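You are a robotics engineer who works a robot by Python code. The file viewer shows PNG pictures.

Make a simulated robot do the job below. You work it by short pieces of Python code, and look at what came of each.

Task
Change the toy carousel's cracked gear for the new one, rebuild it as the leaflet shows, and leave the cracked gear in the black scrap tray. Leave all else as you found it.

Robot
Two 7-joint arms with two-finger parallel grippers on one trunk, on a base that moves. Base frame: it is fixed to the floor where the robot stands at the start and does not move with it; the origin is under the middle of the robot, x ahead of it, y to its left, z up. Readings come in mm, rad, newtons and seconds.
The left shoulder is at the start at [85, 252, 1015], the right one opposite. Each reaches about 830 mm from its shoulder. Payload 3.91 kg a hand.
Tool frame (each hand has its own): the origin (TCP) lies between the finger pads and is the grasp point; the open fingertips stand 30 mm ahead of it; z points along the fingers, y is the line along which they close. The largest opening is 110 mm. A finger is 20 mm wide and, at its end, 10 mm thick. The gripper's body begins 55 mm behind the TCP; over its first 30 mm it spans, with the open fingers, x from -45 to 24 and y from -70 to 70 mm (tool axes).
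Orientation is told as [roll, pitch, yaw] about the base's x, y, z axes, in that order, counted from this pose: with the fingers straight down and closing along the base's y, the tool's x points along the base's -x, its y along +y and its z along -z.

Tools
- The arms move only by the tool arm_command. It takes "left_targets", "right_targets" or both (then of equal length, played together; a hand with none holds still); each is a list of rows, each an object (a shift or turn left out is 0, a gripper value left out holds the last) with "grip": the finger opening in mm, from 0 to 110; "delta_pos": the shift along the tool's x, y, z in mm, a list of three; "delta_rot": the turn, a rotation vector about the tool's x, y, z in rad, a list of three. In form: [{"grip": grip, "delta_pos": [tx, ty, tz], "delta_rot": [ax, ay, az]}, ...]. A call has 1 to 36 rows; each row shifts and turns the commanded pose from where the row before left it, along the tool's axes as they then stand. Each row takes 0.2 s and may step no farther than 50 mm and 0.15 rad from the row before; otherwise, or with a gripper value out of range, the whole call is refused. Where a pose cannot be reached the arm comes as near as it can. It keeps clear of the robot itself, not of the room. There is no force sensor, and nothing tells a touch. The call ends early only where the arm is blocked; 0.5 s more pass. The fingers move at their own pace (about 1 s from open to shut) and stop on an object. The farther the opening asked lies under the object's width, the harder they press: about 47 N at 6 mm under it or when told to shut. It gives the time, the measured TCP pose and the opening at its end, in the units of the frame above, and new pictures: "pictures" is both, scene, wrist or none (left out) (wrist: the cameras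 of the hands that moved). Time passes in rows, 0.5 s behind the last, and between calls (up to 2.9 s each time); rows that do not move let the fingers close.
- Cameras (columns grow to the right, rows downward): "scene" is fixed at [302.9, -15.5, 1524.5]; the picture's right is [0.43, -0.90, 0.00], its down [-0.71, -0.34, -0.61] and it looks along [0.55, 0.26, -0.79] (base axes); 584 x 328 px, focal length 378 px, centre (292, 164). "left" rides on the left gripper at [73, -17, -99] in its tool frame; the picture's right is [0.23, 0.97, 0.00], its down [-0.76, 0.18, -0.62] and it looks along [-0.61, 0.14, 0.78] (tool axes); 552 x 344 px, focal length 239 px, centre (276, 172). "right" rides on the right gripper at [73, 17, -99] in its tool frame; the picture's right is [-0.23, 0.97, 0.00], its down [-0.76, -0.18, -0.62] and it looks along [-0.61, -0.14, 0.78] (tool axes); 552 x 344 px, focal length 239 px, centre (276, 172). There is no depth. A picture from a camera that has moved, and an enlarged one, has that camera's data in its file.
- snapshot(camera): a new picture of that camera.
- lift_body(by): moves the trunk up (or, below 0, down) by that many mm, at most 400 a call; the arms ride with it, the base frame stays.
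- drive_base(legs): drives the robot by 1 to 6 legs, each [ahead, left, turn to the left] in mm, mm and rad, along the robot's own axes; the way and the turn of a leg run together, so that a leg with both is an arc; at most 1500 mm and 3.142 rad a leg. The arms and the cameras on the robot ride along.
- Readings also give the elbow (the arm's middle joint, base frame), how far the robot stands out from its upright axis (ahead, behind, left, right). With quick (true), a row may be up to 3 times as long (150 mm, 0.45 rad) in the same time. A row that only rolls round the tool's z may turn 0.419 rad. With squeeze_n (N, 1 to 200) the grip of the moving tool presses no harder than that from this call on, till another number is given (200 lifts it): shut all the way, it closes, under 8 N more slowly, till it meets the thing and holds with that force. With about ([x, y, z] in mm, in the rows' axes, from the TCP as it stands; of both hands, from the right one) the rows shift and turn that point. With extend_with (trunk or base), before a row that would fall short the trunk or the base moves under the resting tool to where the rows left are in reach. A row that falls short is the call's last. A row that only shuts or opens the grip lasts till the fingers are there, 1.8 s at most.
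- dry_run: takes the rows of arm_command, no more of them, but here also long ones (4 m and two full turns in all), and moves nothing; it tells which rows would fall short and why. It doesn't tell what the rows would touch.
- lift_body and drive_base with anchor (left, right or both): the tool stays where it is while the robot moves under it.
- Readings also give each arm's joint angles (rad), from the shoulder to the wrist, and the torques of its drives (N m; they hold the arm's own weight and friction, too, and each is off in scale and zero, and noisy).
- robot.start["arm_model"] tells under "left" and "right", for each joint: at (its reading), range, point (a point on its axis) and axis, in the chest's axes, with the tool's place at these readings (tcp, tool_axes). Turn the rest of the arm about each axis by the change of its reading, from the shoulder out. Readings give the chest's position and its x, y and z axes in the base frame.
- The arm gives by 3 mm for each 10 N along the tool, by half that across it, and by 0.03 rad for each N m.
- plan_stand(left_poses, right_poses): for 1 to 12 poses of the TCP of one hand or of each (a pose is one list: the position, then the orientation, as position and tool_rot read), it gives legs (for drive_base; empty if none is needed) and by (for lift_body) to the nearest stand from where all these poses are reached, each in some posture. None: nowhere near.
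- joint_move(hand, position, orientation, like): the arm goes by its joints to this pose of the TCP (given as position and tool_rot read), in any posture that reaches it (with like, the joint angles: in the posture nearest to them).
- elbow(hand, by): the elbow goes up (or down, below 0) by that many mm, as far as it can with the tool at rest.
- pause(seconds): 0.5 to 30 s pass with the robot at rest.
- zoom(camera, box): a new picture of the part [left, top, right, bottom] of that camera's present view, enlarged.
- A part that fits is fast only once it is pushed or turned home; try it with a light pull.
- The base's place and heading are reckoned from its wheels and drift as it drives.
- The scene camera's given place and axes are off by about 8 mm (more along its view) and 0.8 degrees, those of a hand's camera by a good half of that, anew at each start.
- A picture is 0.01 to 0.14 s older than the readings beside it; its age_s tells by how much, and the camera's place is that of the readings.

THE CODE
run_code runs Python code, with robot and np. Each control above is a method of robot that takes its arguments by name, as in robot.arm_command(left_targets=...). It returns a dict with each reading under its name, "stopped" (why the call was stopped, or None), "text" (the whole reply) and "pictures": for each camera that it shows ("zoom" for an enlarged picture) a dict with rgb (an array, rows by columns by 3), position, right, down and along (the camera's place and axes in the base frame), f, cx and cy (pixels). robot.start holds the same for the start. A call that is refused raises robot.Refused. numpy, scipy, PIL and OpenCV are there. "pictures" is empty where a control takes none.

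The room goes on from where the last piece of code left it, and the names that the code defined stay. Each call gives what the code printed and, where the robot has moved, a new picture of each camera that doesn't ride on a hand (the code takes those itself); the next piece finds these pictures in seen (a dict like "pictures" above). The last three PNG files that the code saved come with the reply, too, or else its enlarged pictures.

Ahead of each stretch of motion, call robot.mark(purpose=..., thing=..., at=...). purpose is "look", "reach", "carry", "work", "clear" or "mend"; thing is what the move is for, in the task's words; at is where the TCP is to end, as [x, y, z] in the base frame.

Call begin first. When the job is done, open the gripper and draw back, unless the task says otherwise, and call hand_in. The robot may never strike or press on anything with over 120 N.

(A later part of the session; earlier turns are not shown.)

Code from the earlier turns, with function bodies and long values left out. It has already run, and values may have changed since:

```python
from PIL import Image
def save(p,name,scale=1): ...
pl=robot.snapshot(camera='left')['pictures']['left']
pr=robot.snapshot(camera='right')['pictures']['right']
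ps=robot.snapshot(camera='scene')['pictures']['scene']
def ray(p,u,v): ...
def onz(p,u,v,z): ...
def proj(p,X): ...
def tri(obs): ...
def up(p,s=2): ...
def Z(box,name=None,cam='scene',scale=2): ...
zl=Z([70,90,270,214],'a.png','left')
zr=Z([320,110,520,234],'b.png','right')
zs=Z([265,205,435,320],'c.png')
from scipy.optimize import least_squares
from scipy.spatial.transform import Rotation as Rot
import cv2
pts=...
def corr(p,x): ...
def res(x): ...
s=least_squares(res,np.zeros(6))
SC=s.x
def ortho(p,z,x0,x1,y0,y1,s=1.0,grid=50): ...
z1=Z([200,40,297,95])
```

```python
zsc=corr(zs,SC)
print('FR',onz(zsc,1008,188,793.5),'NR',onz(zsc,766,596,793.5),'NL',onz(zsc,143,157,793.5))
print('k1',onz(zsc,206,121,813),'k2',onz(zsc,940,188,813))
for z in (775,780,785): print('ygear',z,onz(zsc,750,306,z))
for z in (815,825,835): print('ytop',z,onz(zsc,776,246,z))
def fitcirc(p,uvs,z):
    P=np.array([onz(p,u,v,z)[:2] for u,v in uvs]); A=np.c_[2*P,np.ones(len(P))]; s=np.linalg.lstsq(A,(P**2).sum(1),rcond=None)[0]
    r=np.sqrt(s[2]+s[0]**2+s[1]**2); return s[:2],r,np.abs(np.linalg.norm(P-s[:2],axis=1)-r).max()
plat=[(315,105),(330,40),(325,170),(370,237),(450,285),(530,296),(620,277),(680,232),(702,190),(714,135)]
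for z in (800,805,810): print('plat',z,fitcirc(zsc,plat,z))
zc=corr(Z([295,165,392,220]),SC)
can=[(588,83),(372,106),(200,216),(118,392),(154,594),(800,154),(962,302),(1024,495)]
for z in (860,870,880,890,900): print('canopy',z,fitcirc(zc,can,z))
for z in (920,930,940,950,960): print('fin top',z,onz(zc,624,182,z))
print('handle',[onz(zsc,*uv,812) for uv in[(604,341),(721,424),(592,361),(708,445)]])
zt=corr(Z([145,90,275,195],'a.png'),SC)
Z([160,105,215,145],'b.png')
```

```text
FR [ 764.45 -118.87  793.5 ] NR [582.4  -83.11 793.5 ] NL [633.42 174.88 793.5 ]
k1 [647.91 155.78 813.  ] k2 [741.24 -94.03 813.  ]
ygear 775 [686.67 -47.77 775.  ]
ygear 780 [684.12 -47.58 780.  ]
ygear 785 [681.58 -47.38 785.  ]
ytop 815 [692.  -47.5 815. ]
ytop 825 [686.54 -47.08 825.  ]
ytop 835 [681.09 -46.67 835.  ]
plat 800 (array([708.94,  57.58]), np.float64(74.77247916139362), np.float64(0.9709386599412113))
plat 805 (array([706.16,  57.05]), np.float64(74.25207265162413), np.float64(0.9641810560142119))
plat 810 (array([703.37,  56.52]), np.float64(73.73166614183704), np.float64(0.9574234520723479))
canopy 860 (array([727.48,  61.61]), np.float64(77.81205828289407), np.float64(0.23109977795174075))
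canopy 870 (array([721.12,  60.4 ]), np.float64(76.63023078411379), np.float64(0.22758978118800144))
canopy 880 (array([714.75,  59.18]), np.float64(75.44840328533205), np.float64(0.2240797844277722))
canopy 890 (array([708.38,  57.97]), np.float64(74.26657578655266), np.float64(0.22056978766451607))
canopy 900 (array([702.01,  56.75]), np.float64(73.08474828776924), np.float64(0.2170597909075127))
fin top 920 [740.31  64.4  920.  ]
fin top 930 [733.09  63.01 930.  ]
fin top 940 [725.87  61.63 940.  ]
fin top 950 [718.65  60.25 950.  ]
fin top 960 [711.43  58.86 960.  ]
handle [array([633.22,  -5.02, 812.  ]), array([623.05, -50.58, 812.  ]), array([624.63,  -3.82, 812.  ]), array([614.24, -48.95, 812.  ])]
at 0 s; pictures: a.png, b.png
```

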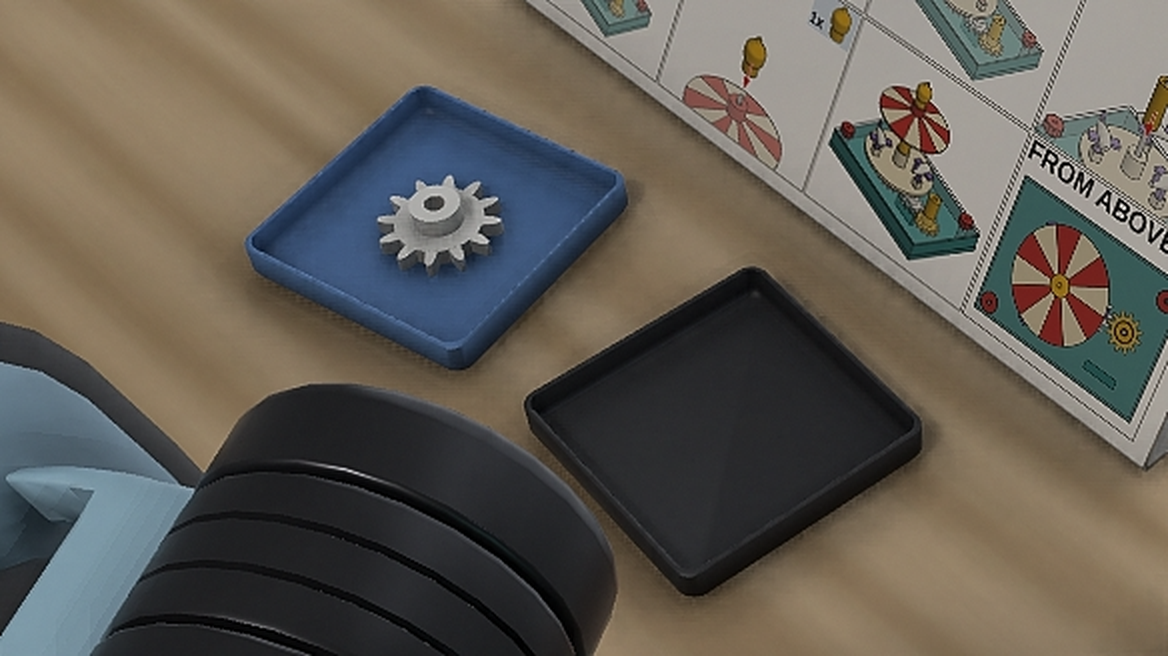

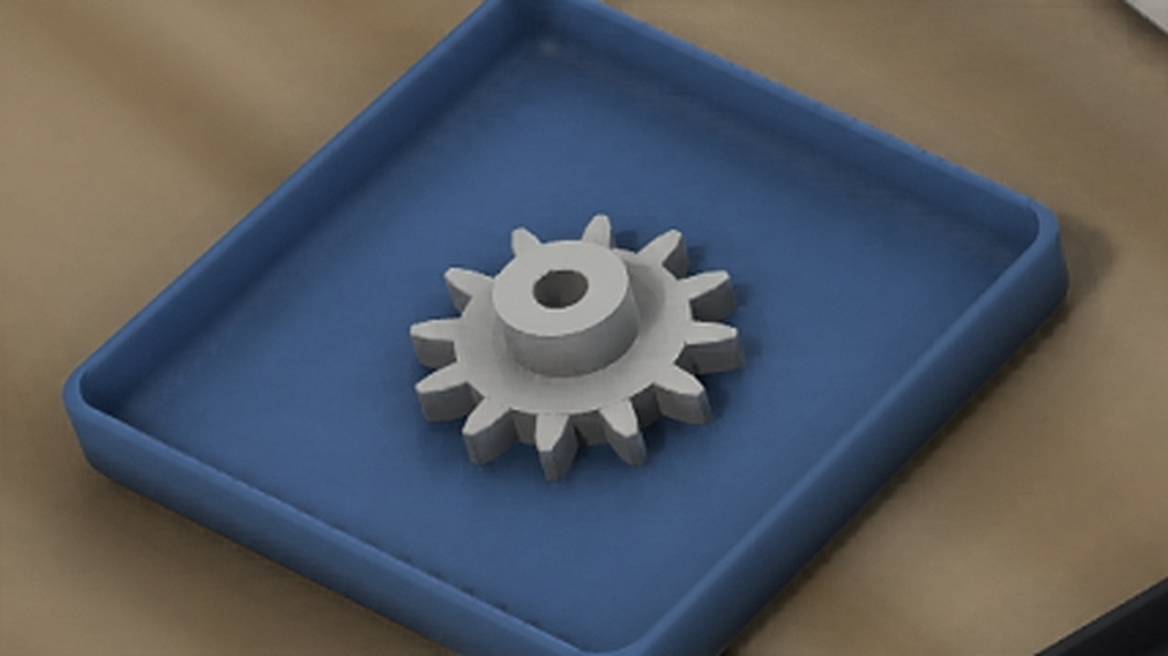

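```python
R0=np.diag([-1.,1.,-1.])
def rpy2R(r): return Rot.from_euler('xyz',r).as_matrix()@R0
def R2rpy(R): return Rot.from_matrix(R@R0.T).as_euler('xyz')
def Rt(yaw,tilt=0):
    # yaw in deg; tilt (deg) about the tool's y: >0 leans the hand's body toward the camera side (+x tool)
    return rpy2R([0,0,np.radians(yaw)])@Rot.from_rotvec([0,-np.radians(tilt),0]).as_matrix()
print(Rt(0,30))
AM=robot.start['arm_model']
def fk(h,q):
    m=AM[h]; R=np.eye(3); t=np.zeros(3); P=[];A=[]
    for i in range(7):
        a=np.array(m['axis'][i]);a/=np.linalg.norm(a);p=np.array(m['point'][i])
        P.append(R@p+t);A.append(R@a)
        Ri=Rot.from_rotvec(a*(q[i]-m['at'][i])).as_matrix()
        t=t+R@(p-Ri@p);R=R@Ri
    return R@np.array(m['tcp'])+t, R@np.array(m['tool_axes']).T, np.array(P),np.array(A)
def ik(h,p,R,chest,q0=None):
    cp,cR=chest; pc=cR.T@(np.array(p)-cp); Rc=cR.T@R
    rg=np.array(AM[h]['range']); q0=np.clip(np.array(AM[h]['at']) if q0 is None else q0,rg[:,0]+.02,rg[:,1]-.02)
    def f(q):
        x,Rx,_,_=fk(h,q); return np.r_[x-pc,200*Rot.from_matrix(Rx@Rc.T).as_rotvec(),0.5*(q-q0)]
    s=least_squares(f,q0,bounds=(rg[:,0]+.01,rg[:,1]-.01),max_nfev=60)
    return s.x,np.linalg.norm(s.fun[:6])
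ch0=(np.array(robot.start['chest position']),np.array(robot.start['chest axes']).T)
x,Rx,_,_=fk('left',AM['left']['at']); print(ch0[0]+ch0[1]@x, ch0[1]@Rx)
def pose(p,R): return [float(v) for v in p]+[float(v) for v in R2rpy(R)]
L=[pose((706,57,960),Rt(-20)),pose((706,57,1010),Rt(-20)),pose((695,57,840),Rt(-30,45)),pose((695,57,1000),Rt(-30,45)),pose((647,155,830),Rt(0)),pose((694,-2,810),Rt(79,10)),pose((694,-2,900),Rt(79,10)),pose((825,545,805),Rt(79,10)),pose((785,370,810),Rt(79,10)),pose((600,300,800),Rt(0))]
Rr=[pose((741,-94,830),Rt(0)),pose((624,-27,830),Rt(79)),pose((624,-27,1000),Rt(79)),pose((560,-220,1000),Rt(79))]
print(robot.plan_stand(left_poses=L,right_poses=Rr)['text'] if len(L)==len(Rr) else '')
for kw in (dict(left_poses=L),dict(right_poses=Rr),dict(left_poses=L,right_poses=Rr)):
    try: print(robot.plan_stand(**kw)['text'])
    except Exception as e: print('ERR',e)
```

```text
[[-0.87  0.    0.5 ]
 [ 0.    1.    0.  ]
 [-0.5   0.   -0.87]]
[ 440.53  174.8  1014.51] [[-1. -0.  0.]
 [-0.  1. -0.]
 [-0. -0. -1.]]

legs: [[225.0, 0.0, 0.0]]
by: 0.0
legs: [[150.0, 75.0, 0.0]]
by: 0.0
legs: [[225.0, 0.0, 0.0]]
by: 0.0
at 0 s; pictures: scene
```

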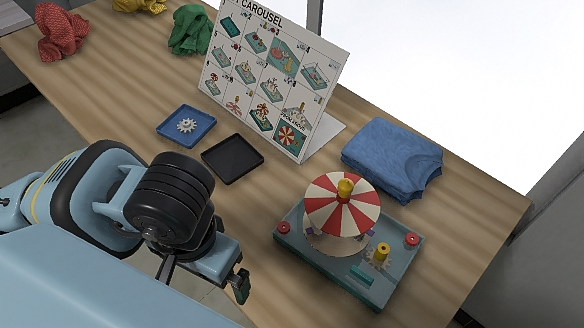

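```python
def chest_at(x,y,hd,ch=ch0):
    Rz=Rot.from_euler('z',hd,degrees=True).as_matrix(); return (Rz@(ch[0]-[-2.3,2.5,0])+[x,y,0],Rz@ch[1])
def margin(h,q):
    rg=np.array(AM[h]['range']); return np.minimum(q-rg[:,0],rg[:,1]-q)
LP=[((706,57,960),Rt(-20)),((706,57,1020),Rt(-20)),((695,57,840),Rt(-30,45)),((695,57,1000),Rt(-30,45)),((647,155,830),Rt(-11)),((694,-2,810),Rt(79,10)),((694,-2,900),Rt(79,10)),((825,545,805),Rt(79,10)),((785,370,810),Rt(79,10)),((620,300,800),Rt(0)),((620,300,800),Rt(-20,45)),((520,100,800),Rt(-20))]
RP=[((741,-94,830),Rt(-11)),((624,-27,830),Rt(79)),((624,-27,1000),Rt(79)),((560,-220,1000),Rt(79)),((706,57,960),Rt(20)),((706,57,1020),Rt(20)),((500,-50,800),Rt(0)),((694,-2,810),Rt(79,10))]
for st in [(200,200,-18),(230,230,-18),(190,150,-10),(260,250,-18)]:
    ch=chest_at(*st); print(st,'edge dist',388-(st[0]*.948-st[1]*.317))
    for h,PP in(('left',LP),('right',RP)):
        for p,R in PP:
            q,e=ik(h,p,R,ch); print('  ',h,p,'err %.1f'%e,q,'m %.2f'%margin(h,q).min())
```

```text
(200, 200, -18) edge dist 261.8
   left (706, 57, 960) err 0.0 [ 2.29  0.22 -1.31  1.48 -1.49  1.86 -1.89] m 0.14
   left (706, 57, 1020) err 0.0 [ 2.39  0.18 -1.26  1.38 -1.42  1.94 -1.92] m 0.06
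   left (695, 57, 840) err 0.0 [ 2.05  0.4  -1.58  2.13 -2.49  1.55 -1.62] m 0.37
   left (695, 57, 1000) err 0.0 [ 2.34  0.38 -1.34  2.07 -2.09  1.66 -1.73] m 0.35
   left (647, 155, 830) err 0.0 [ 2.01  0.54 -1.37  2.05 -1.65  1.74 -1.53] m 0.27
   left (694, -2, 810) err 0.0 [ 2.08 -0.02 -1.48  1.26 -1.73  1.8  -0.18] m 0.21
   left (694, -2, 900) err 0.0 [ 2.26 -0.03 -1.45  1.23 -1.57  1.88 -0.19] m 0.13
   left (825, 545, 805) err 0.0 [ 1.97  1.33 -1.38  1.69 -1.78  1.64 -1.1 ] m 0.37
   left (785, 370, 810) err 0.0 [ 1.96  1.02 -1.34  1.88 -1.77  1.79 -0.62] m 0.22
   left (620, 300, 800) err 0.0 [ 1.89  1.02 -1.35  2.42 -1.69  1.66 -1.45] m 0.10
   left (620, 300, 800) err 81.9 [ 1.53  0.94 -1.21  2.5  -2.53  1.71 -1.79] m 0.01
   left (520, 100, 800) err 0.0 [ 1.96  0.24 -1.47  2.18 -1.72  1.73 -1.26] m 0.28
   right (741, -94, 830) err 0.0 [ 2.08  0.37 -1.4   1.35 -1.69  1.68 -2.3 ] m 0.32
   right (624, -27, 830) err 59.8 [ 2.64  0.37 -2.08  2.1  -1.57  1.1  -2.99] m 0.01
   right (624, -27, 1000) err 67.3 [ 2.25  0.38 -1.11  1.91 -1.39  2.   -2.99] m 0.01
   right (560, -220, 1000) err 130.3 [ 2.28  0.87 -1.12  2.17 -1.31  2.   -2.99] m 0.01
   right (706, 57, 960) err 0.0 [ 2.28  0.09 -1.29  1.37 -1.53  1.87 -2.5 ] m 0.13
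   right (706, 57, 1020) err 0.0 [ 2.38  0.05 -1.23  1.26 -1.48  1.96 -2.54] m 0.05
   right (500, -50, 800) err 0.0 [ 1.89  0.72 -1.36  2.37 -1.72  1.74 -1.84] m 0.14
   right (694, -2, 810) err 72.8 [ 2.78  0.16 -2.41  1.95 -1.57  0.53 -2.99] m 0.01
(230, 230, -18) edge dist 242.87
   left (706, 57, 960) err 0.0 [ 2.3   0.13 -1.31  1.47 -1.48  1.85 -1.81] m 0.16
   left (706, 57, 1020) err 0.0 [ 2.4   0.1  -1.27  1.37 -1.41  1.93 -1.84] m 0.08
   left (695, 57, 840) err 0.0 [ 2.08  0.27 -1.61  2.1  -2.48  1.6  -1.53] m 0.39
   left (695, 57, 1000) err 0.0 [ 2.37  0.26 -1.36  2.04 -2.08  1.69 -1.65] m 0.31
   left (647, 155, 830) err 0.0 [ 2.02  0.43 -1.39  2.05 -1.65  1.74 -1.42] m 0.27
   left (694, -2, 810) err 0.0 [ 2.08 -0.12 -1.5   1.21 -1.71  1.79 -0.13] m 0.22
   left (694, -2, 900) err 0.0 [ 2.27 -0.13 -1.46  1.18 -1.55  1.87 -0.14] m 0.14
   left (825, 545, 805) err 0.0 [ 1.96  1.35 -1.38  1.84 -1.77  1.66 -0.96] m 0.35
   left (785, 370, 810) err 0.0 [ 1.95  0.98 -1.34  1.98 -1.76  1.81 -0.48] m 0.19
   left (620, 300, 800) err 0.0 [ 1.88  0.89 -1.36  2.46 -1.7   1.7  -1.29] m 0.05
   left (620, 300, 800) err 84.4 [ 1.84  0.61 -1.65  2.5  -2.55  2.   -1.35] m 0.01
   left (520, 100, 800) err 0.0 [ 1.97  0.1  -1.49  2.12 -1.73  1.73 -1.18] m 0.28
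   right (741, -94, 830) err 0.0 [ 2.06  0.5  -1.37  1.5  -1.69  1.7  -2.28] m 0.31
   right (624, -27, 830) err 57.8 [ 2.81  0.38 -2.29  2.23 -1.57  0.92 -2.99] m 0.01
   right (624, -27, 1000) err 64.4 [ 2.25  0.48 -1.09  2.02 -1.33  2.   -2.99] m 0.01
   right (560, -220, 1000) err 139.9 [ 2.3   0.97 -1.12  2.23 -1.28  2.   -2.99] m 0.01
   right (706, 57, 960) err 0.0 [ 2.25  0.21 -1.25  1.55 -1.51  1.9  -2.44] m 0.10
   right (706, 57, 1020) err 0.0 [ 2.35  0.17 -1.19  1.45 -1.45  1.99 -2.46] m 0.02
   right (500, -50, 800) err 0.0 [ 1.86  0.86 -1.34  2.48 -1.71  1.72 -1.88] m 0.04
   right (694, -2, 810) err 67.9 [ 2.89  0.16 -2.56  2.06 -1.59  0.38 -2.99] m 0.01
(190, 150, -10) edge dist 255.43
   left (706, 57, 960) err 0.0 [ 2.29  0.16 -1.31  1.43 -1.49  1.86 -2.01] m 0.15
   left (706, 57, 1020) err 0.0 [ 2.4   0.12 -1.27  1.33 -1.43  1.94 -2.05] m 0.07
   left (695, 57, 840) err 0.0 [ 2.03  0.39 -1.56  2.11 -2.48  1.45 -1.74] m 0.38
   left (695, 57, 1000) err 0.0 [ 2.32  0.37 -1.32  2.05 -2.09  1.58 -1.85] m 0.43
   left (647, 155, 830) err 0.0 [ 2.02  0.5  -1.38  1.99 -1.65  1.73 -1.68] m 0.28
   left (694, -2, 810) err 0.0 [ 2.08 -0.08 -1.49  1.24 -1.74  1.79 -0.28] m 0.22
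   left (694, -2, 900) err 0.0 [ 2.26 -0.09 -1.46  1.21 -1.58  1.87 -0.29] m 0.14
   left (825, 545, 805) err 0.0 [ 1.99  1.12 -1.37  1.46 -1.82  1.64 -1.27] m 0.37
   left (785, 370, 810) err 0.0 [ 1.98  0.89 -1.36  1.73 -1.81  1.77 -0.79] m 0.23
   left (620, 300, 800) err 0.0 [ 1.91  0.98 -1.36  2.32 -1.69  1.66 -1.65] m 0.20
   left (620, 300, 800) err 57.6 [ 1.43  1.12 -1.09  2.5  -2.49  1.35 -2.02] m 0.01
   left (520, 100, 800) err 0.0 [ 1.96  0.25 -1.47  2.19 -1.72  1.73 -1.4 ] m 0.28
   right (741, -94, 830) err 0.0 [ 2.06  0.49 -1.37  1.5  -1.69  1.7  -2.13] m 0.30
   right (624, -27, 830) err 38.1 [ 2.4   0.5  -1.8   2.09 -1.57  1.4  -2.99] m 0.01
   right (624, -27, 1000) err 39.3 [ 2.26  0.43 -1.11  1.92 -1.36  2.   -2.99] m 0.01
   right (560, -220, 1000) err 96.5 [ 2.28  0.96 -1.08  2.23 -1.22  2.   -2.99] m 0.01
   right (706, 57, 960) err 0.0 [ 2.27  0.15 -1.28  1.43 -1.52  1.89 -2.36] m 0.12
   right (706, 57, 1020) err 0.0 [ 2.37  0.11 -1.22  1.33 -1.47  1.97 -2.39] m 0.04
   right (500, -50, 800) err 0.0 [ 1.87  0.71 -1.36  2.44 -1.72  1.75 -1.62] m 0.07
   right (694, -2, 810) err 56.5 [ 2.61  0.36 -2.17  1.95 -1.57  0.85 -2.99] m 0.01
(260, 250, -18) edge dist 220.77
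   left (706, 57, 960) err 0.0 [ 2.31  0.07 -1.32  1.48 -1.47  1.84 -1.73] m 0.17
   left (706, 57, 1020) err 0.0 [ 2.41  0.03 -1.26  1.38 -1.39  1.92 -1.76] m 0.09
   left (695, 57, 840) err 0.0 [ 2.1   0.17 -1.64  2.09 -2.46  1.65 -1.45] m 0.36
   left (695, 57, 1000) err 0.0 [ 2.39  0.17 -1.38  2.02 -2.07  1.73 -1.57] m 0.28
   left (647, 155, 830) err 0.0 [ 2.02  0.34 -1.4   2.06 -1.65  1.74 -1.32] m 0.27
   left (694, -2, 810) err 0.0 [ 2.09 -0.19 -1.51  1.19 -1.7   1.79 -0.07] m 0.21
   left (694, -2, 900) err 0.0 [ 2.28 -0.2  -1.47  1.16 -1.52  1.86 -0.08] m 0.15
   left (825, 545, 805) err 0.0 [ 1.96  1.37 -1.39  1.98 -1.76  1.67 -0.85] m 0.34
   left (785, 370, 810) err 0.0 [ 1.94  0.94 -1.34  2.07 -1.74  1.83 -0.36] m 0.17
   left (620, 300, 800) err 0.6 [ 1.87  0.78 -1.36  2.5  -1.71  1.74 -1.14] m 0.01
   left (620, 300, 800) err 82.9 [ 2.15  0.27 -2.    2.5  -2.33  2.   -0.83] m 0.01
   left (520, 100, 800) err 0.0 [ 1.97 -0.   -1.51  2.08 -1.73  1.72 -1.11] m 0.29
   right (741, -94, 830) err 0.0 [ 2.03  0.61 -1.35  1.63 -1.68  1.71 -2.26] m 0.29
   right (624, -27, 830) err 53.9 [ 2.96  0.36 -2.46  2.33 -1.58  0.75 -2.99] m 0.01
   right (624, -27, 1000) err 59.7 [ 2.25  0.57 -1.07  2.11 -1.27  2.   -2.99] m 0.01
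   right (560, -220, 1000) err 146.1 [ 2.32  1.05 -1.12  2.3  -1.24  2.   -2.99] m 0.01
   right (706, 57, 960) err 0.0 [ 2.22  0.3  -1.22  1.7  -1.48  1.93 -2.38] m 0.08
   right (706, 57, 1020) err 0.0 [ 2.34  0.27 -1.17  1.6  -1.39  2.   -2.4 ] m 0.01
   right (500, -50, 800) err 14.3 [ 2.54  0.91 -2.07  2.5  -1.56  1.28 -1.92] m 0.01
   right (694, -2, 810) err 62.8 [ 2.9   0.24 -2.56  2.15 -1.63  0.43 -2.99] m 0.01
at 0 s; pictures: none, as the robot has not moved
```

```python
ST=dict(robot.start)
def tcp(h,st=None):
    st=st or ST; return np.array(st[h+'_position'],float), rpy2R(st[h+'_tool_rot'])
for h,p in(('left',pl),('right',pr)):
    t,R=tcp(h)
    print(h,'cam in tool',R.T@(p['position']-t),R.T@p['right'],R.T@p['down'],R.T@p['along'])
    for x in(10,-10):
        for y in(-55,55): print((x,y,30),proj(p,t+R@[x,y,30]))
a=Z([140,85,232,142],None,'left');b=Z([320,120,412,177],None,'left')
c=Z([150,125,242,182],None,'right');d=Z([340,90,432,147],None,'right')
FZ0=dict(la=a,lb=b,ra=c,rb=d)
def gam(rgb,g=0.6): return (255*(rgb/255.)**g).astype(np.uint8)
Image.fromarray(gam(np.vstack([a['rgb'],b['rgb']]))).save('a.png')
Image.fromarray(gam(np.vstack([c['rgb'],d['rgb']]))).save('b.png')
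print(a['rgb'].shape,a['f'],a['cx'],a['cy'])
```

```text
left cam in tool [ 72.9  -16.7  -99.92] [ 0.23  0.97 -0.  ] [-0.76  0.18 -0.62] [-0.6   0.14  0.78]
(10, -55, 30) [184.05 101.73]
(10, 55, 30) [363.99 140.34]
(-10, -55, 30) [184.19 132.4 ]
(-10, 55, 30) [350.7  165.16]
right cam in tool [ 73.8   17.9  -99.57] [-0.23  0.97  0.  ] [-0.76 -0.18 -0.62] [-0.61 -0.14  0.78]
(10, -55, 30) [186.27 141.81]
(10, 55, 30) [365.55 103.77]
(-10, -55, 30) [199.62 166.46]
(-10, 55, 30) [365.53 134.16]
(688, 1104, 3) 2864.0 1632.0 1046.0
at 0 s; pictures: a.png, b.png
```

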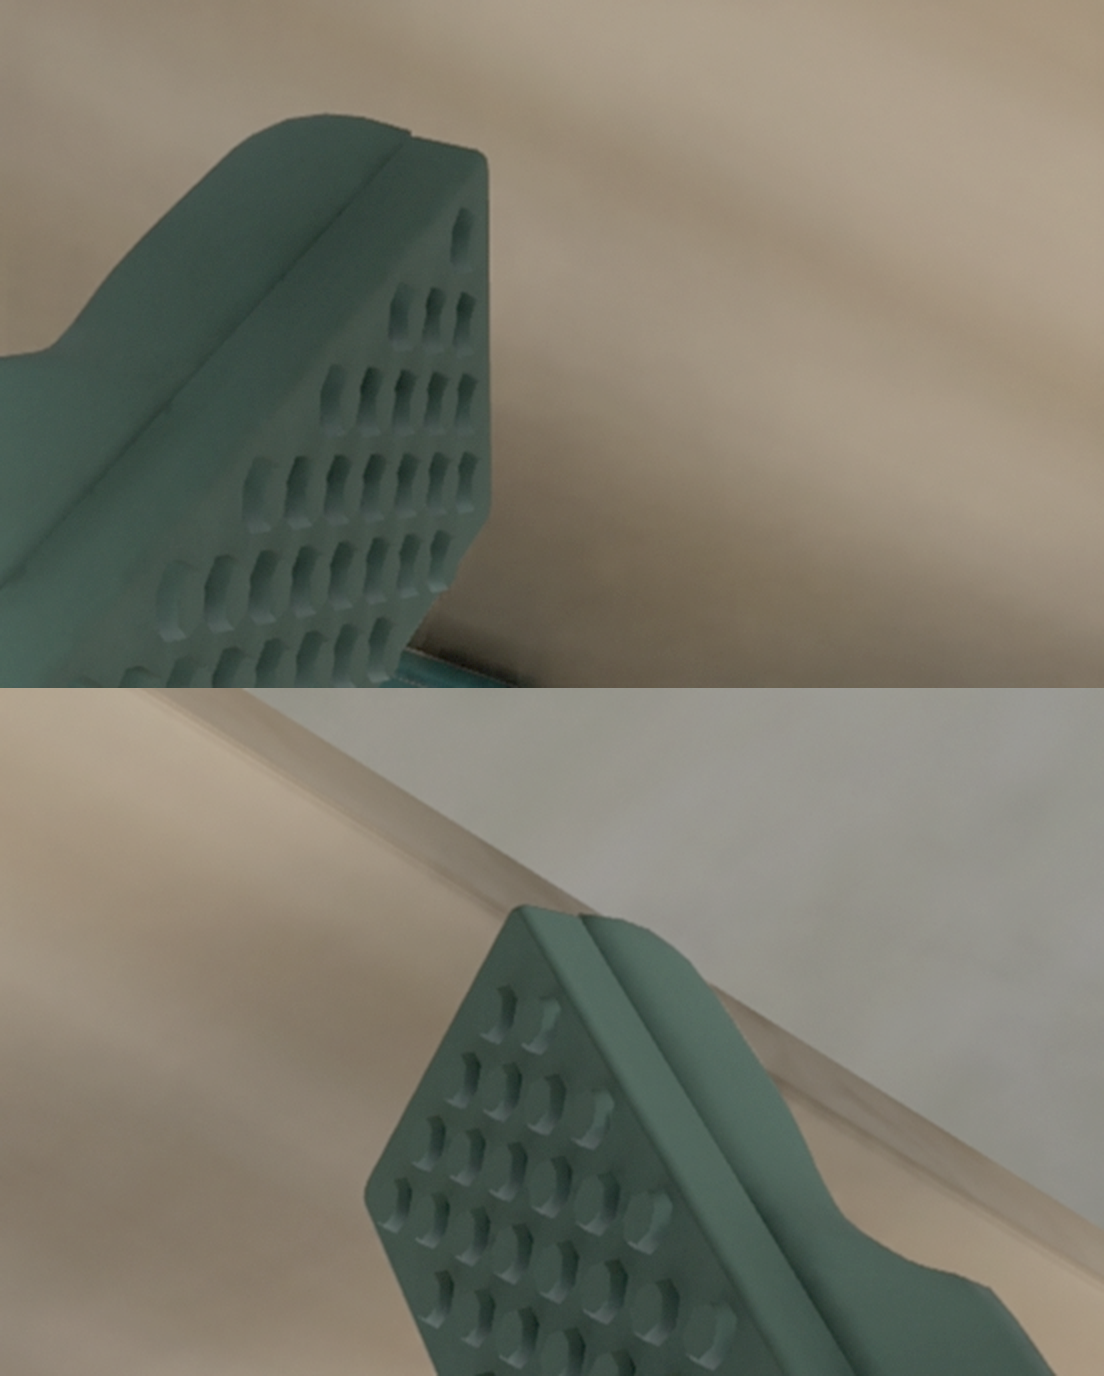

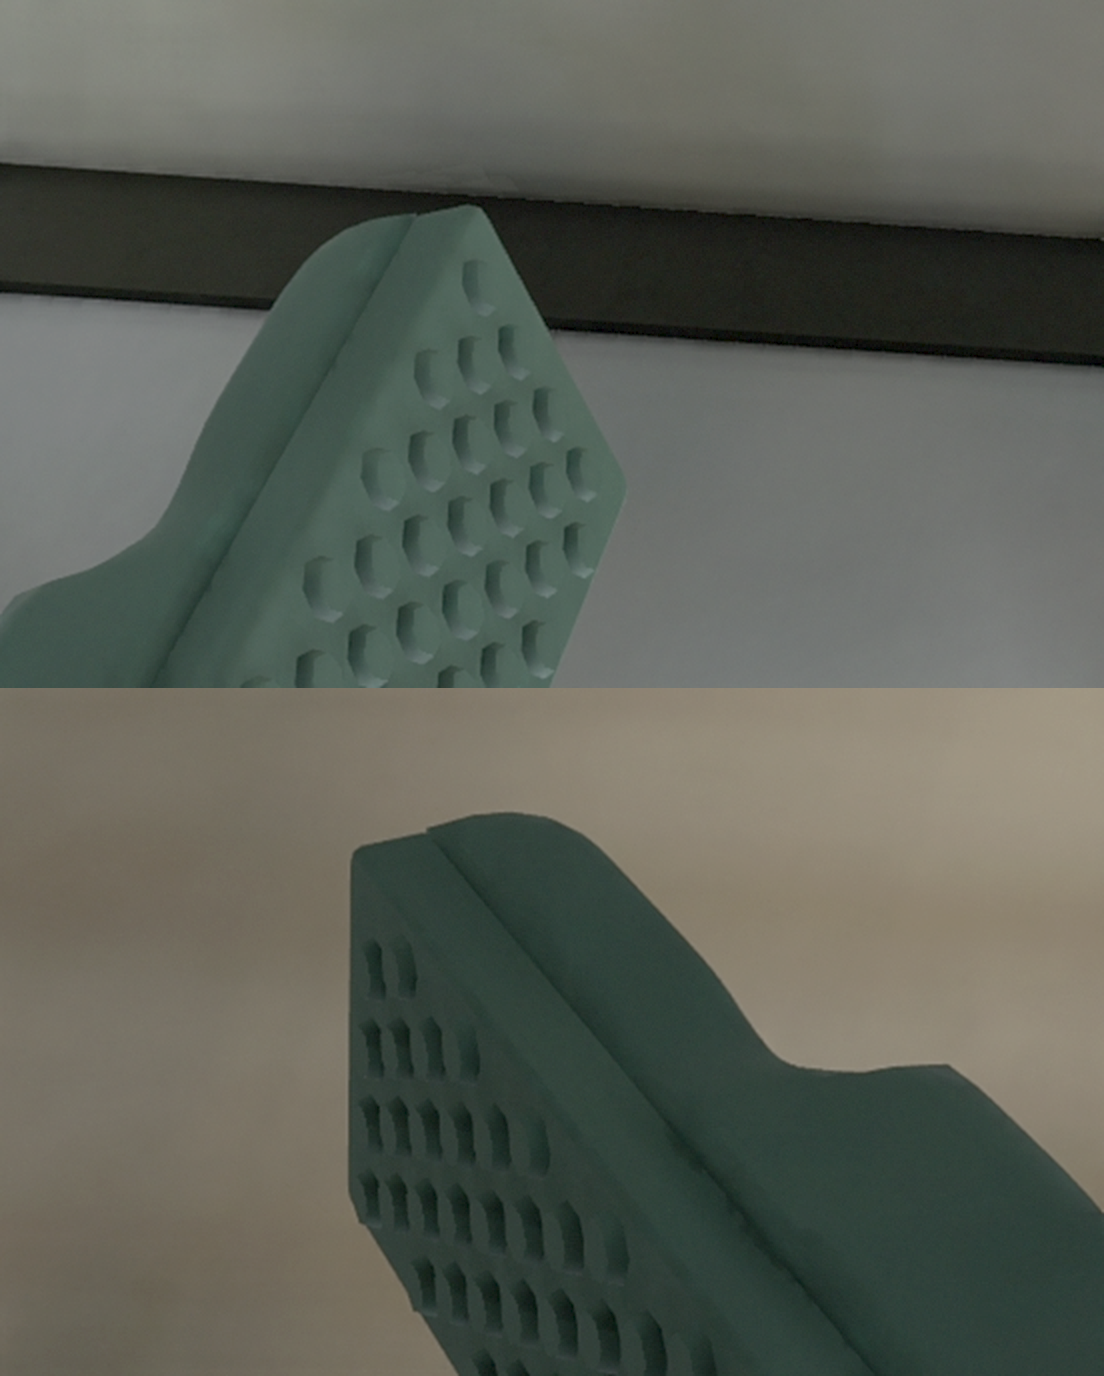

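```python
def nominal(h):
    s=-1 if h=='left' else 1
    al=np.array([-0.607,-0.1415*s,0.782]); al/=np.linalg.norm(al)
    rt=np.array([-0.2275*s,0.9738,0]); rt-=al*(rt@al); rt/=np.linalg.norm(rt)
    return np.array([73.3,17.2*s,-99.4]),np.c_[rt,np.cross(al,rt),al]
def camtool(h,x):
    c,M=nominal(h); return c+x[:3],Rot.from_rotvec(np.array(x[3:6])/1000).as_matrix()@M
def intool(p,h,x):
    c,M=camtool(h,x); q=dict(p); q['position']=c;q['right'],q['down'],q['along']=M.T; return q
FOBS={'left':[(a,(10,-55,30),(488,153)),(a,(-10,-55,30),(491,512)),(b,(10,55,30),(518,215)),(b,(-10,55,30),(363,506))],
 'right':[(c,(10,-55,30),(480,203)),(c,(-10,-55,30),(628,488)),(d,(10,55,30),(352,161)),(d,(-10,55,30),(349,509))]}
HE={}
for h in FOBS:
    f=lambda x:np.concatenate([(proj(intool(p,h,x),X)-uv)/4 for p,X,uv in FOBS[h]]+[x[:3]/3,x[3:]/6])
    s=least_squares(f,np.zeros(6));HE[h]=s.x;print(h,s.x,s.fun*4)
LP=[((706,57,965),Rt(-30)),((706,57,1020),Rt(-30)),((706,57,900),Rt(-30)),((647,155,830),Rt(-11)),((694,-2,810),Rt(79,12)),((694,-2,900),Rt(79,12)),((825,545,805),Rt(79,12)),((785,370,810),Rt(79,12)),((660,455,810),Rt(-30)),((760,235,800),Rt(-30))]
RP=[((741,-94,830),Rt(-11)),((624,-27,830),Rt(-101)),((624,-27,1000),Rt(-101)),((430,-220,960),Rt(-101)),((690,54,840),Rt(13,45)),((690,54,1000),Rt(13,45)),((625,270,800),Rt(25,45)),((706,57,1000),Rt(10)),((560,-80,800),Rt(-11))]
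for st in [(164,233,-18),(175,215,-18)]:
    ch=chest_at(*st); print(st,'edge dist',388-(st[0]*.948-st[1]*.317))
    for h,PP in(('left',LP),('right',RP)):
        for p,R in PP:
            q,e=ik(h,p,R,ch); print('  ',h,p,'err %.1f'%e,q,'m %.2f'%margin(h,q).min())
```

```text
left [-1.73  2.41  0.43  2.33 -5.83 -3.91] [ 0.24 -7.5   2.35  9.61  2.35 -6.23 -5.25  5.32 -2.3   3.21  0.57  1.55 -3.89 -2.61]
right [ 1.27 -1.62 -0.14 -2.32 -3.97  1.52] [-3.84 -5.47  6.52  4.57 -0.76 -7.36 -1.48  9.19  1.7  -2.16 -0.19 -1.55 -2.65  1.01]
(164, 233, -18) edge dist 306.389
   left (706, 57, 965) err 0.0 [ 2.32  0.1  -1.34  1.2  -1.52  1.85 -2.22] m 0.16
   left (706, 57, 1020) err 0.0 [ 2.42  0.06 -1.3   1.1  -1.48  1.92 -2.26] m 0.08
   left (706, 57, 900) err 0.0 [ 2.22  0.13 -1.39  1.28 -1.59  1.76 -2.2 ] m 0.25
   left (647, 155, 830) err 0.0 [ 2.04  0.45 -1.39  1.85 -1.66  1.72 -1.64] m 0.29
   left (694, -2, 810) err 0.0 [ 2.12 -0.2  -1.53  0.87 -1.73  1.77 -0.39] m 0.20
   left (694, -2, 900) err 0.0 [ 2.28 -0.21 -1.49  0.83 -1.62  1.88 -0.41] m 0.13
   left (825, 545, 805) err 0.0 [ 1.98  1.18 -1.37  1.56 -1.83  1.68 -1.08] m 0.33
   left (785, 370, 810) err 0.0 [ 1.99  0.87 -1.36  1.7  -1.81  1.81 -0.65] m 0.19
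   left (660, 455, 810) err 0.0 [ 1.96  1.39 -1.39  2.23 -1.62  1.57 -2.51] m 0.28
   left (760, 235, 800) err 0.0 [ 2.02  0.63 -1.41  1.62 -1.7   1.64 -2.37] m 0.37
   right (741, -94, 830) err 0.0 [ 2.11  0.31 -1.42  1.11 -1.69  1.66 -2.48] m 0.35
   right (624, -27, 830) err 0.0 [ 1.98  0.48 -1.3   1.75 -1.72  1.78 -0.45] m 0.23
   right (624, -27, 1000) err 0.0 [ 2.34  0.42 -1.26  1.61 -1.4   1.94 -0.46] m 0.07
   right (430, -220, 960) err 0.0 [ 2.19  1.28 -1.11  2.19 -1.28  1.95 -0.73] m 0.06
   right (690, 54, 840) err 0.0 [ 1.98  0.48 -1.48  2.   -2.4   1.21 -2.07] m 0.46
   right (690, 54, 1000) err 0.0 [ 2.24  0.44 -1.27  1.94 -2.04  1.4  -2.19] m 0.58
   right (625, 270, 800) err 0.0 [ 2.01 -0.04 -1.69  1.89 -2.53  1.27 -1.81] m 0.34
   right (706, 57, 1000) err 0.0 [ 2.36  0.06 -1.29  1.13 -1.53  1.92 -2.52] m 0.09
   right (560, -80, 800) err 0.0 [ 1.93  0.73 -1.35  2.01 -1.72  1.7  -2.02] m 0.31
(175, 215, -18) edge dist 290.255
   left (706, 57, 965) err 0.0 [ 2.31  0.16 -1.32  1.33 -1.51  1.86 -2.16] m 0.15
   left (706, 57, 1020) err 0.0 [ 2.4   0.12 -1.28  1.22 -1.46  1.94 -2.2 ] m 0.07
   left (706, 57, 900) err 0.0 [ 2.2   0.19 -1.38  1.4  -1.58  1.77 -2.14] m 0.24
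   left (647, 155, 830) err 0.0 [ 2.03  0.5  -1.38  1.93 -1.66  1.73 -1.61] m 0.28
   left (694, -2, 810) err 0.0 [ 2.1  -0.11 -1.51  1.04 -1.73  1.79 -0.3 ] m 0.22
   left (694, -2, 900) err 0.0 [ 2.27 -0.12 -1.47  1.01 -1.61  1.89 -0.32] m 0.12
   left (825, 545, 805) err 0.0 [ 1.97  1.23 -1.38  1.6  -1.82  1.67 -1.1 ] m 0.34
   left (785, 370, 810) err 0.0 [ 1.98  0.93 -1.36  1.77 -1.81  1.81 -0.65] m 0.20
   left (660, 455, 810) err 0.0 [ 1.97  1.46 -1.41  2.27 -1.61  1.55 -2.55] m 0.25
   left (760, 235, 800) err 0.0 [ 2.    0.69 -1.4   1.71 -1.7   1.64 -2.36] m 0.37
   right (741, -94, 830) err 0.0 [ 2.1   0.32 -1.41  1.19 -1.69  1.67 -2.4 ] m 0.34
   right (624, -27, 830) err 0.0 [ 1.97  0.46 -1.3   1.8  -1.71  1.78 -0.39] m 0.22
   right (624, -27, 1000) err 0.0 [ 2.35  0.41 -1.26  1.65 -1.37  1.93 -0.39] m 0.08
   right (430, -220, 960) err 0.0 [ 2.2   1.28 -1.11  2.25 -1.25  1.94 -0.66] m 0.07
   right (690, 54, 840) err 0.0 [ 1.99  0.45 -1.5   2.03 -2.42  1.25 -2.02] m 0.44
   right (690, 54, 1000) err 0.0 [ 2.25  0.41 -1.28  1.97 -2.05  1.42 -2.13] m 0.55
   right (625, 270, 800) err 0.0 [ 2.02 -0.1  -1.7   1.88 -2.53  1.29 -1.76] m 0.31
   right (706, 57, 1000) err 0.0 [ 2.36  0.05 -1.28  1.18 -1.51  1.92 -2.46] m 0.09
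   right (560, -80, 800) err 0.0 [ 1.93  0.71 -1.35  2.06 -1.72  1.7  -1.95] m 0.30
at 0 s; pictures: none, as the robot has not moved
```

```python
S0=dict(full=ps,toy=Z([265,160,435,320]),gear=Z([160,105,215,145]),tray=Z([145,90,275,195]),k1=Z([270,205,367,260]),k2=Z([330,225,427,280]),fin=Z([295,165,392,220]))
robot.mark(purpose='reach',thing='toy carousel',at=[647,240,1014])
r=robot.drive_base(legs=[[142,238,-0.314]]); ST=r; print(r['text'])
p=r['pictures']['scene']; print({k:v for k,v in p.items() if k!='rgb'})
pl1=robot.snapshot(camera='left')['pictures']['left']; save(pl1,'a.png',2)
pr1=robot.snapshot(camera='right')['pictures']['right']; save(pr1,'b.png',2)
for h,p in(('left',pl1),('right',pr1)):
    t,R=tcp(h)
    print(h,'cam in tool',R.T@(p['position']-t),1000*R.T@p['right'],1000*R.T@p['along'])
```

```text
time: 2.8
left_position: [651.1, 244.9, 1013.9]
left_tool_rot: [0.0, -0.001, -0.312]
left_grip_width: 110.2
left_joint angles: [2.314, 0.668, -1.129, 1.946, -1.257, 2.011, -1.77]
left_joint torques: [15.74, 0.46, 6.19, -0.66, -0.18, -0.18, 0.22]
left_elbow: [653.0, 523.7, 1063.9]
right_position: [520.4, -49.5, 998.3]
right_tool_rot: [0.001, -0.002, -0.311]
right_grip_width: 109.9
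right_joint angles: [2.25, 0.604, -1.07, 2.063, -1.241, 2.011, -1.593]
right_joint torques: [14.42, -1.15, 5.66, -2.33, -0.14, -0.04, 0.09]
right_elbow: [402.8, -296.4, 1052.8]
trunk travel left (down, up): [-275.0, 239.0]
robot x, y, heading: [179.6, 218.8, -0.309]
stands out: [485.0, 319.0, 510.0, 494.0]
chest position: [243.8, 193.7, 1027.2]
chest axes: [[0.7807, -0.2514, -0.5721], [0.3067, 0.9518, 0.0003], [0.5445, -0.1757, 0.8202]]
{'position': array([ 302.9,  -15.5, 1524.5]), 'right': array([ 0.43, -0.9 ,  0.  ]), 'down': array([-0.71, -0.34, -0.61]), 'along': array([ 0.55,  0.26, -0.79]), 'f': 377.7, 'cx': 292.0, 'cy': 164.0, 'age_s': 0.121}
left cam in tool [ 74.19 -16.29 -99.07] [227.69 973.72  -0.03] [-607.19  141.98  781.81]
right cam in tool [ 73.39  18.25 -99.53] [-228.99  973.47    2.43] [-605.06 -144.33  782.97]
at 3 s; pictures: scene, a.png, b.png
```

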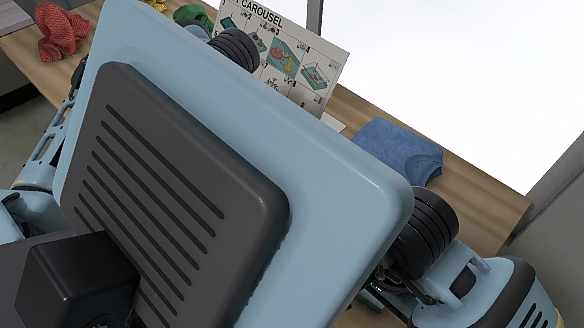

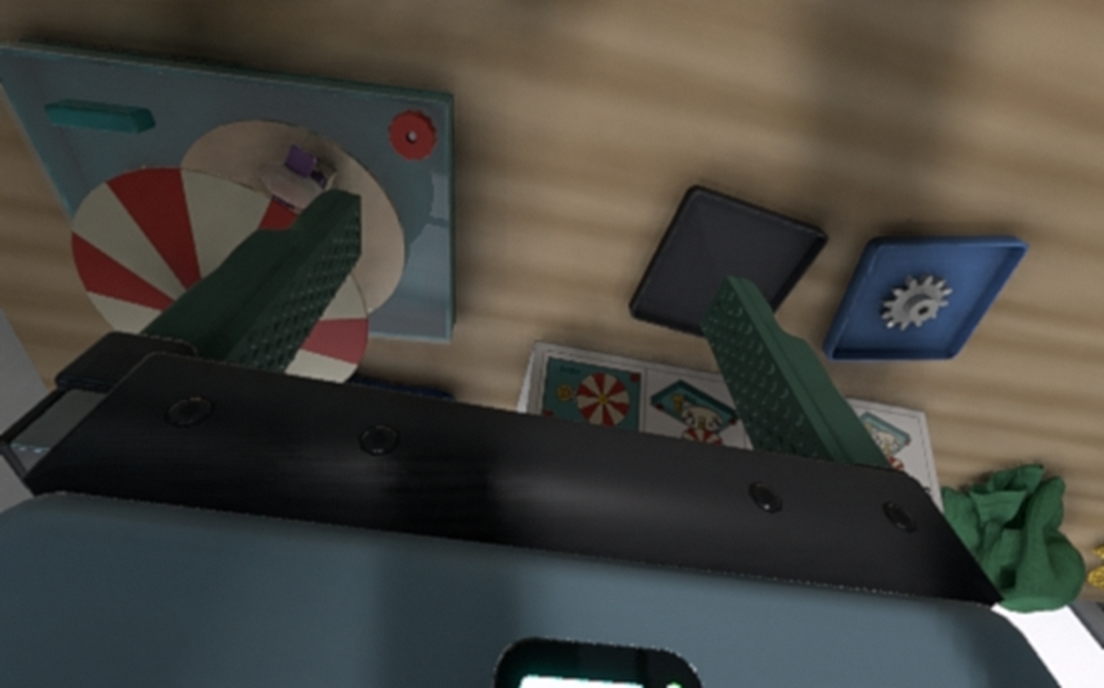

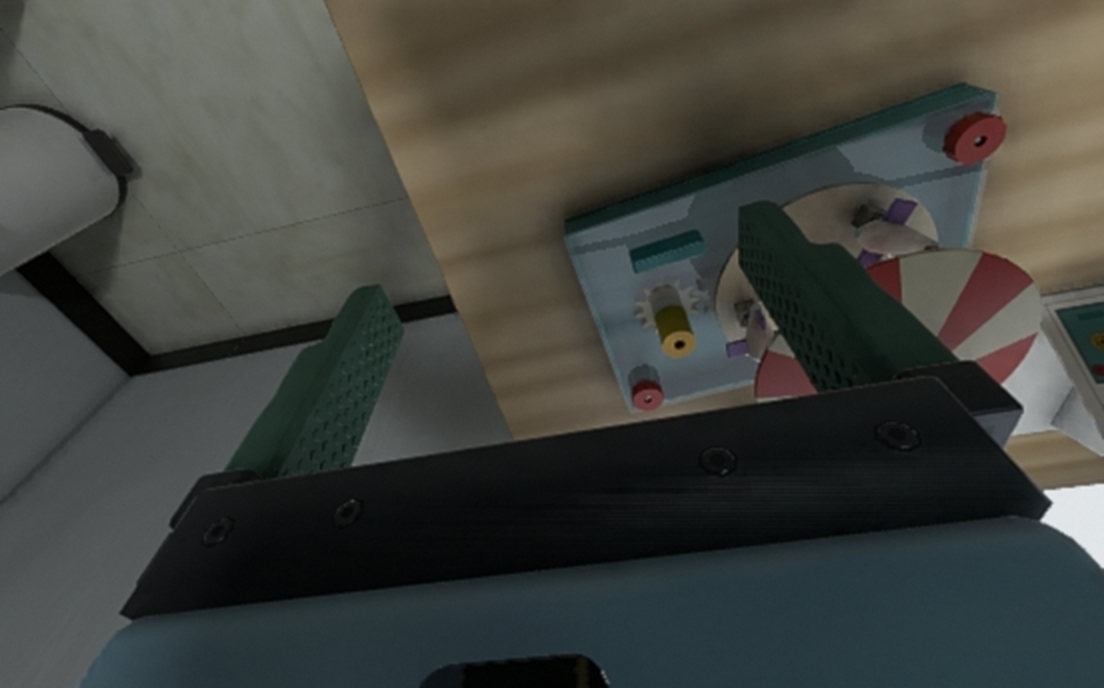

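```python
np.set_printoptions(precision=4)
for p in (pl,pl1,pr,pr1): print(p['position'],p['right'],p['down'],p['along'])
np.set_printoptions(precision=2)
def G(p,name,g=0.7): Image.fromarray(gam(p['rgb'],g)).save(name)
L1=Z([0,10,250,166],None,'left'); G(L1,'a.png')
R1=Z([270,35,530,215],None,'right'); G(R1,'b.png')
L1g=Z([300,80,520,200],None,'left'); G(L1g,'c.png')
```

```text
[ 366.3  156.6 1113.7] [-0.2286  0.9735  0.0001] [0.7611 0.1787 0.6235] [ 0.607   0.1426 -0.7818]
[ 575.4  252.2 1112.9] [ 0.0822  0.9966 -0.0002] [ 0.7785 -0.064   0.6243] [ 0.6222 -0.0515 -0.7812]
[ 333.3 -128.6 1098.6] [0.2267 0.9739 0.0002] [ 0.7619 -0.1775  0.6229] [ 0.6067 -0.1411 -0.7823]
[ 455.9   -9.7 1097.7] [ 0.5159  0.8567 -0.001 ] [ 0.6701 -0.4028  0.6235] [ 0.5336 -0.3223 -0.7819]
at 3 s; pictures: a.png, b.png, c.png
```

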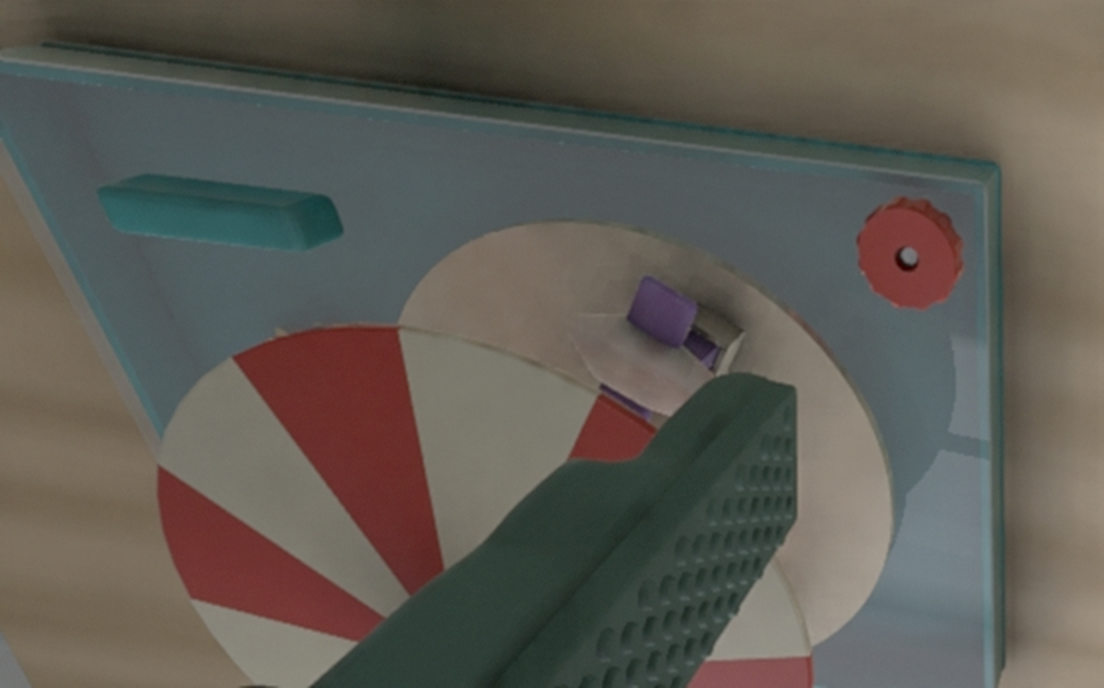

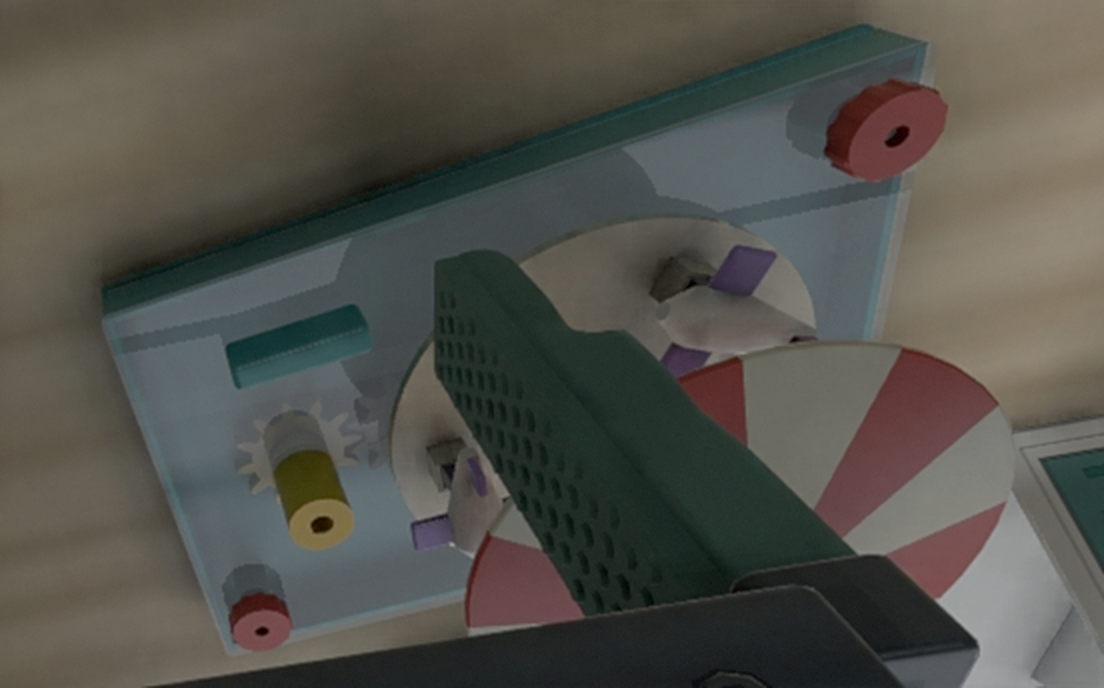

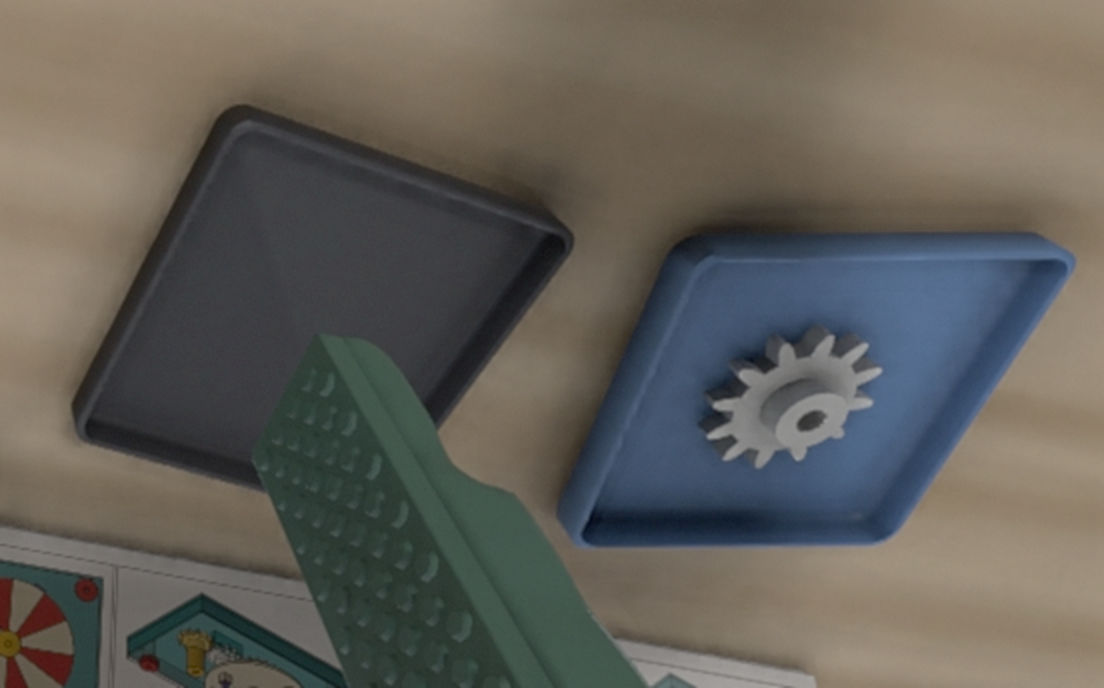

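```python
VIEWS={}   # name -> dict(h, t, R, epoch)
def fused(h,p,st):
    t1,R1_=tcp(h,st); c,M=nominal(h)
    R2=np.c_[p['right'],p['down'],p['along']]@M.T
    Rm=Rot.from_matrix([R1_,R2]).mean(weights=[1,2]).as_matrix()
    t2=np.array(p['position'])-R2@c
    return (t1+t2)/2,Rm
def addview(name,h,p,st,epoch=1):
    t,R=fused(h,p,st); VIEWS[name]=dict(h=h,t=t,R=R,epoch=epoch)
addview('l0','left',pl,robot.start,0);addview('r0','right',pr,robot.start,0)
addview('l1','left',pl1,ST);addview('r1','right',pr1,ST)
def K(p): return dict(f=p['f'],cx=p['cx'],cy=p['cy'])
OBS=[]  # (view, K, point name, uv, sigma px)
def ob(view,p,d,sig=2.0):
    for n,uv in d.items(): OBS.append((view,K(p),n,np.array(uv,float),sig))
ob('l0',zl,dict(k1=(922,540),NRt=(66,160),NRb=(128,117),NLt=(1000,480),NLb=(1006,423)),3)
ob('r0',zr,dict(k1=(981,379),NRt=(104,318),NRb=(88,264),NLt=(1024,292),NLb=(958,234)),3)
ob('s',zs,dict(k1=(206,121),NRt=(766,596),NRb=(749,619),NLt=(143,157),NLb=(145,191),k2=(940,188),yt=(776,246)),2.5)
ob('l1',L1,dict(k1=(907,259))); ob('r1',R1,dict(k1=(897,136),k2=(261,631),yt=(322,524),NRb=(104,288),NLb=(866,24)))
ob('s',S0['gear'],dict(ng=(560,288))); ob('l1',L1g,dict(ng=(812,419)))
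ob('s',S0['fin'],dict(ftop=(624,182)))
PAR=dict(k1=[646,155,813.],k2=[741,-94,813.],yt=[684,-47,830.],NRt=[583,-83,793.],NRb=[583,-83,767.],NLt=[633,175,793.],NLb=[633,175,767.],ng=[825,545,790.],
  mast=[706,57.],can=[893,74,0.],zf=[967.],HEleft=HE['left'],HEright=HE['right'],SC=SC,drift=[0,0,0.],fw=[9.6])
PAR={k:np.array(v,float) for k,v in PAR.items()}
def point(n,P):
    if n=='ftop': return np.r_[P['mast'],P['zf']]
    if n.startswith('can#'):
        a=np.radians(P['can'][2]+30*int(n[4:])); return np.r_[P['mast']+P['can'][1]*np.array([np.cos(a),np.sin(a)]),P['can'][0]]
    return P[n]
def camera(view,k,P=None):
    P=P or PAR
    if view=='s': q=corr(ps,P['SC']); q.update(k); return q
    V=VIEWS[view]; t,R=V['t'],V['R']
    e=P.get('e_'+view)
    if e is not None: t=t+e[:3]; R=Rot.from_rotvec(e[3:]/1000).as_matrix()@R
    if V['epoch']==0:
        D=Rot.from_rotvec([0,0,P['drift'][2]/1000]).as_matrix(); t=D@t+[P['drift'][0],P['drift'][1],0]; R=D@R
    c,M=camtool(V['h'],P['HE'+V['h']]); W=R@M
    return dict(position=t+R@c,right=W[:,0],down=W[:,1],along=W[:,2],**k)
rim=[('s',zc,can),('s',zs,[(340,52),(417,140),(529,181),(645,166),(727,100)]),('l1',L1,[(400,327),(234,356),(159,467),(192,597),(601,393),(810,657)]),('r1',R1,[(742,357),(900,347),(998,402),(1004,503),(486,535),(469,626)])]
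angs=[]
for v,p,uvs in rim:
    for uv in uvs:
        X=onz(camera(v,K(p)),*uv,893); angs.append((v,p,uv,np.degrees(np.arctan2(X[1]-57,X[0]-706))))
print([round(a[3]%30,1) for a in angs])
```

```text
[np.float64(18.9), np.float64(18.5), np.float64(18.3), np.float64(18.0), np.float64(18.0), np.float64(19.3), np.float64(19.2), np.float64(19.4), np.float64(16.7), np.float64(18.6), np.float64(18.4), np.float64(18.6), np.float64(19.1), np.float64(12.8), np.float64(15.6), np.float64(21.5), np.float64(23.8), np.float64(11.7), np.float64(14.4), np.float64(15.6), np.float64(15.2), np.float64(15.9), np.float64(15.7), np.float64(19.7), np.float64(21.2)]
at 3 s; pictures: none, as the robot has not moved
```

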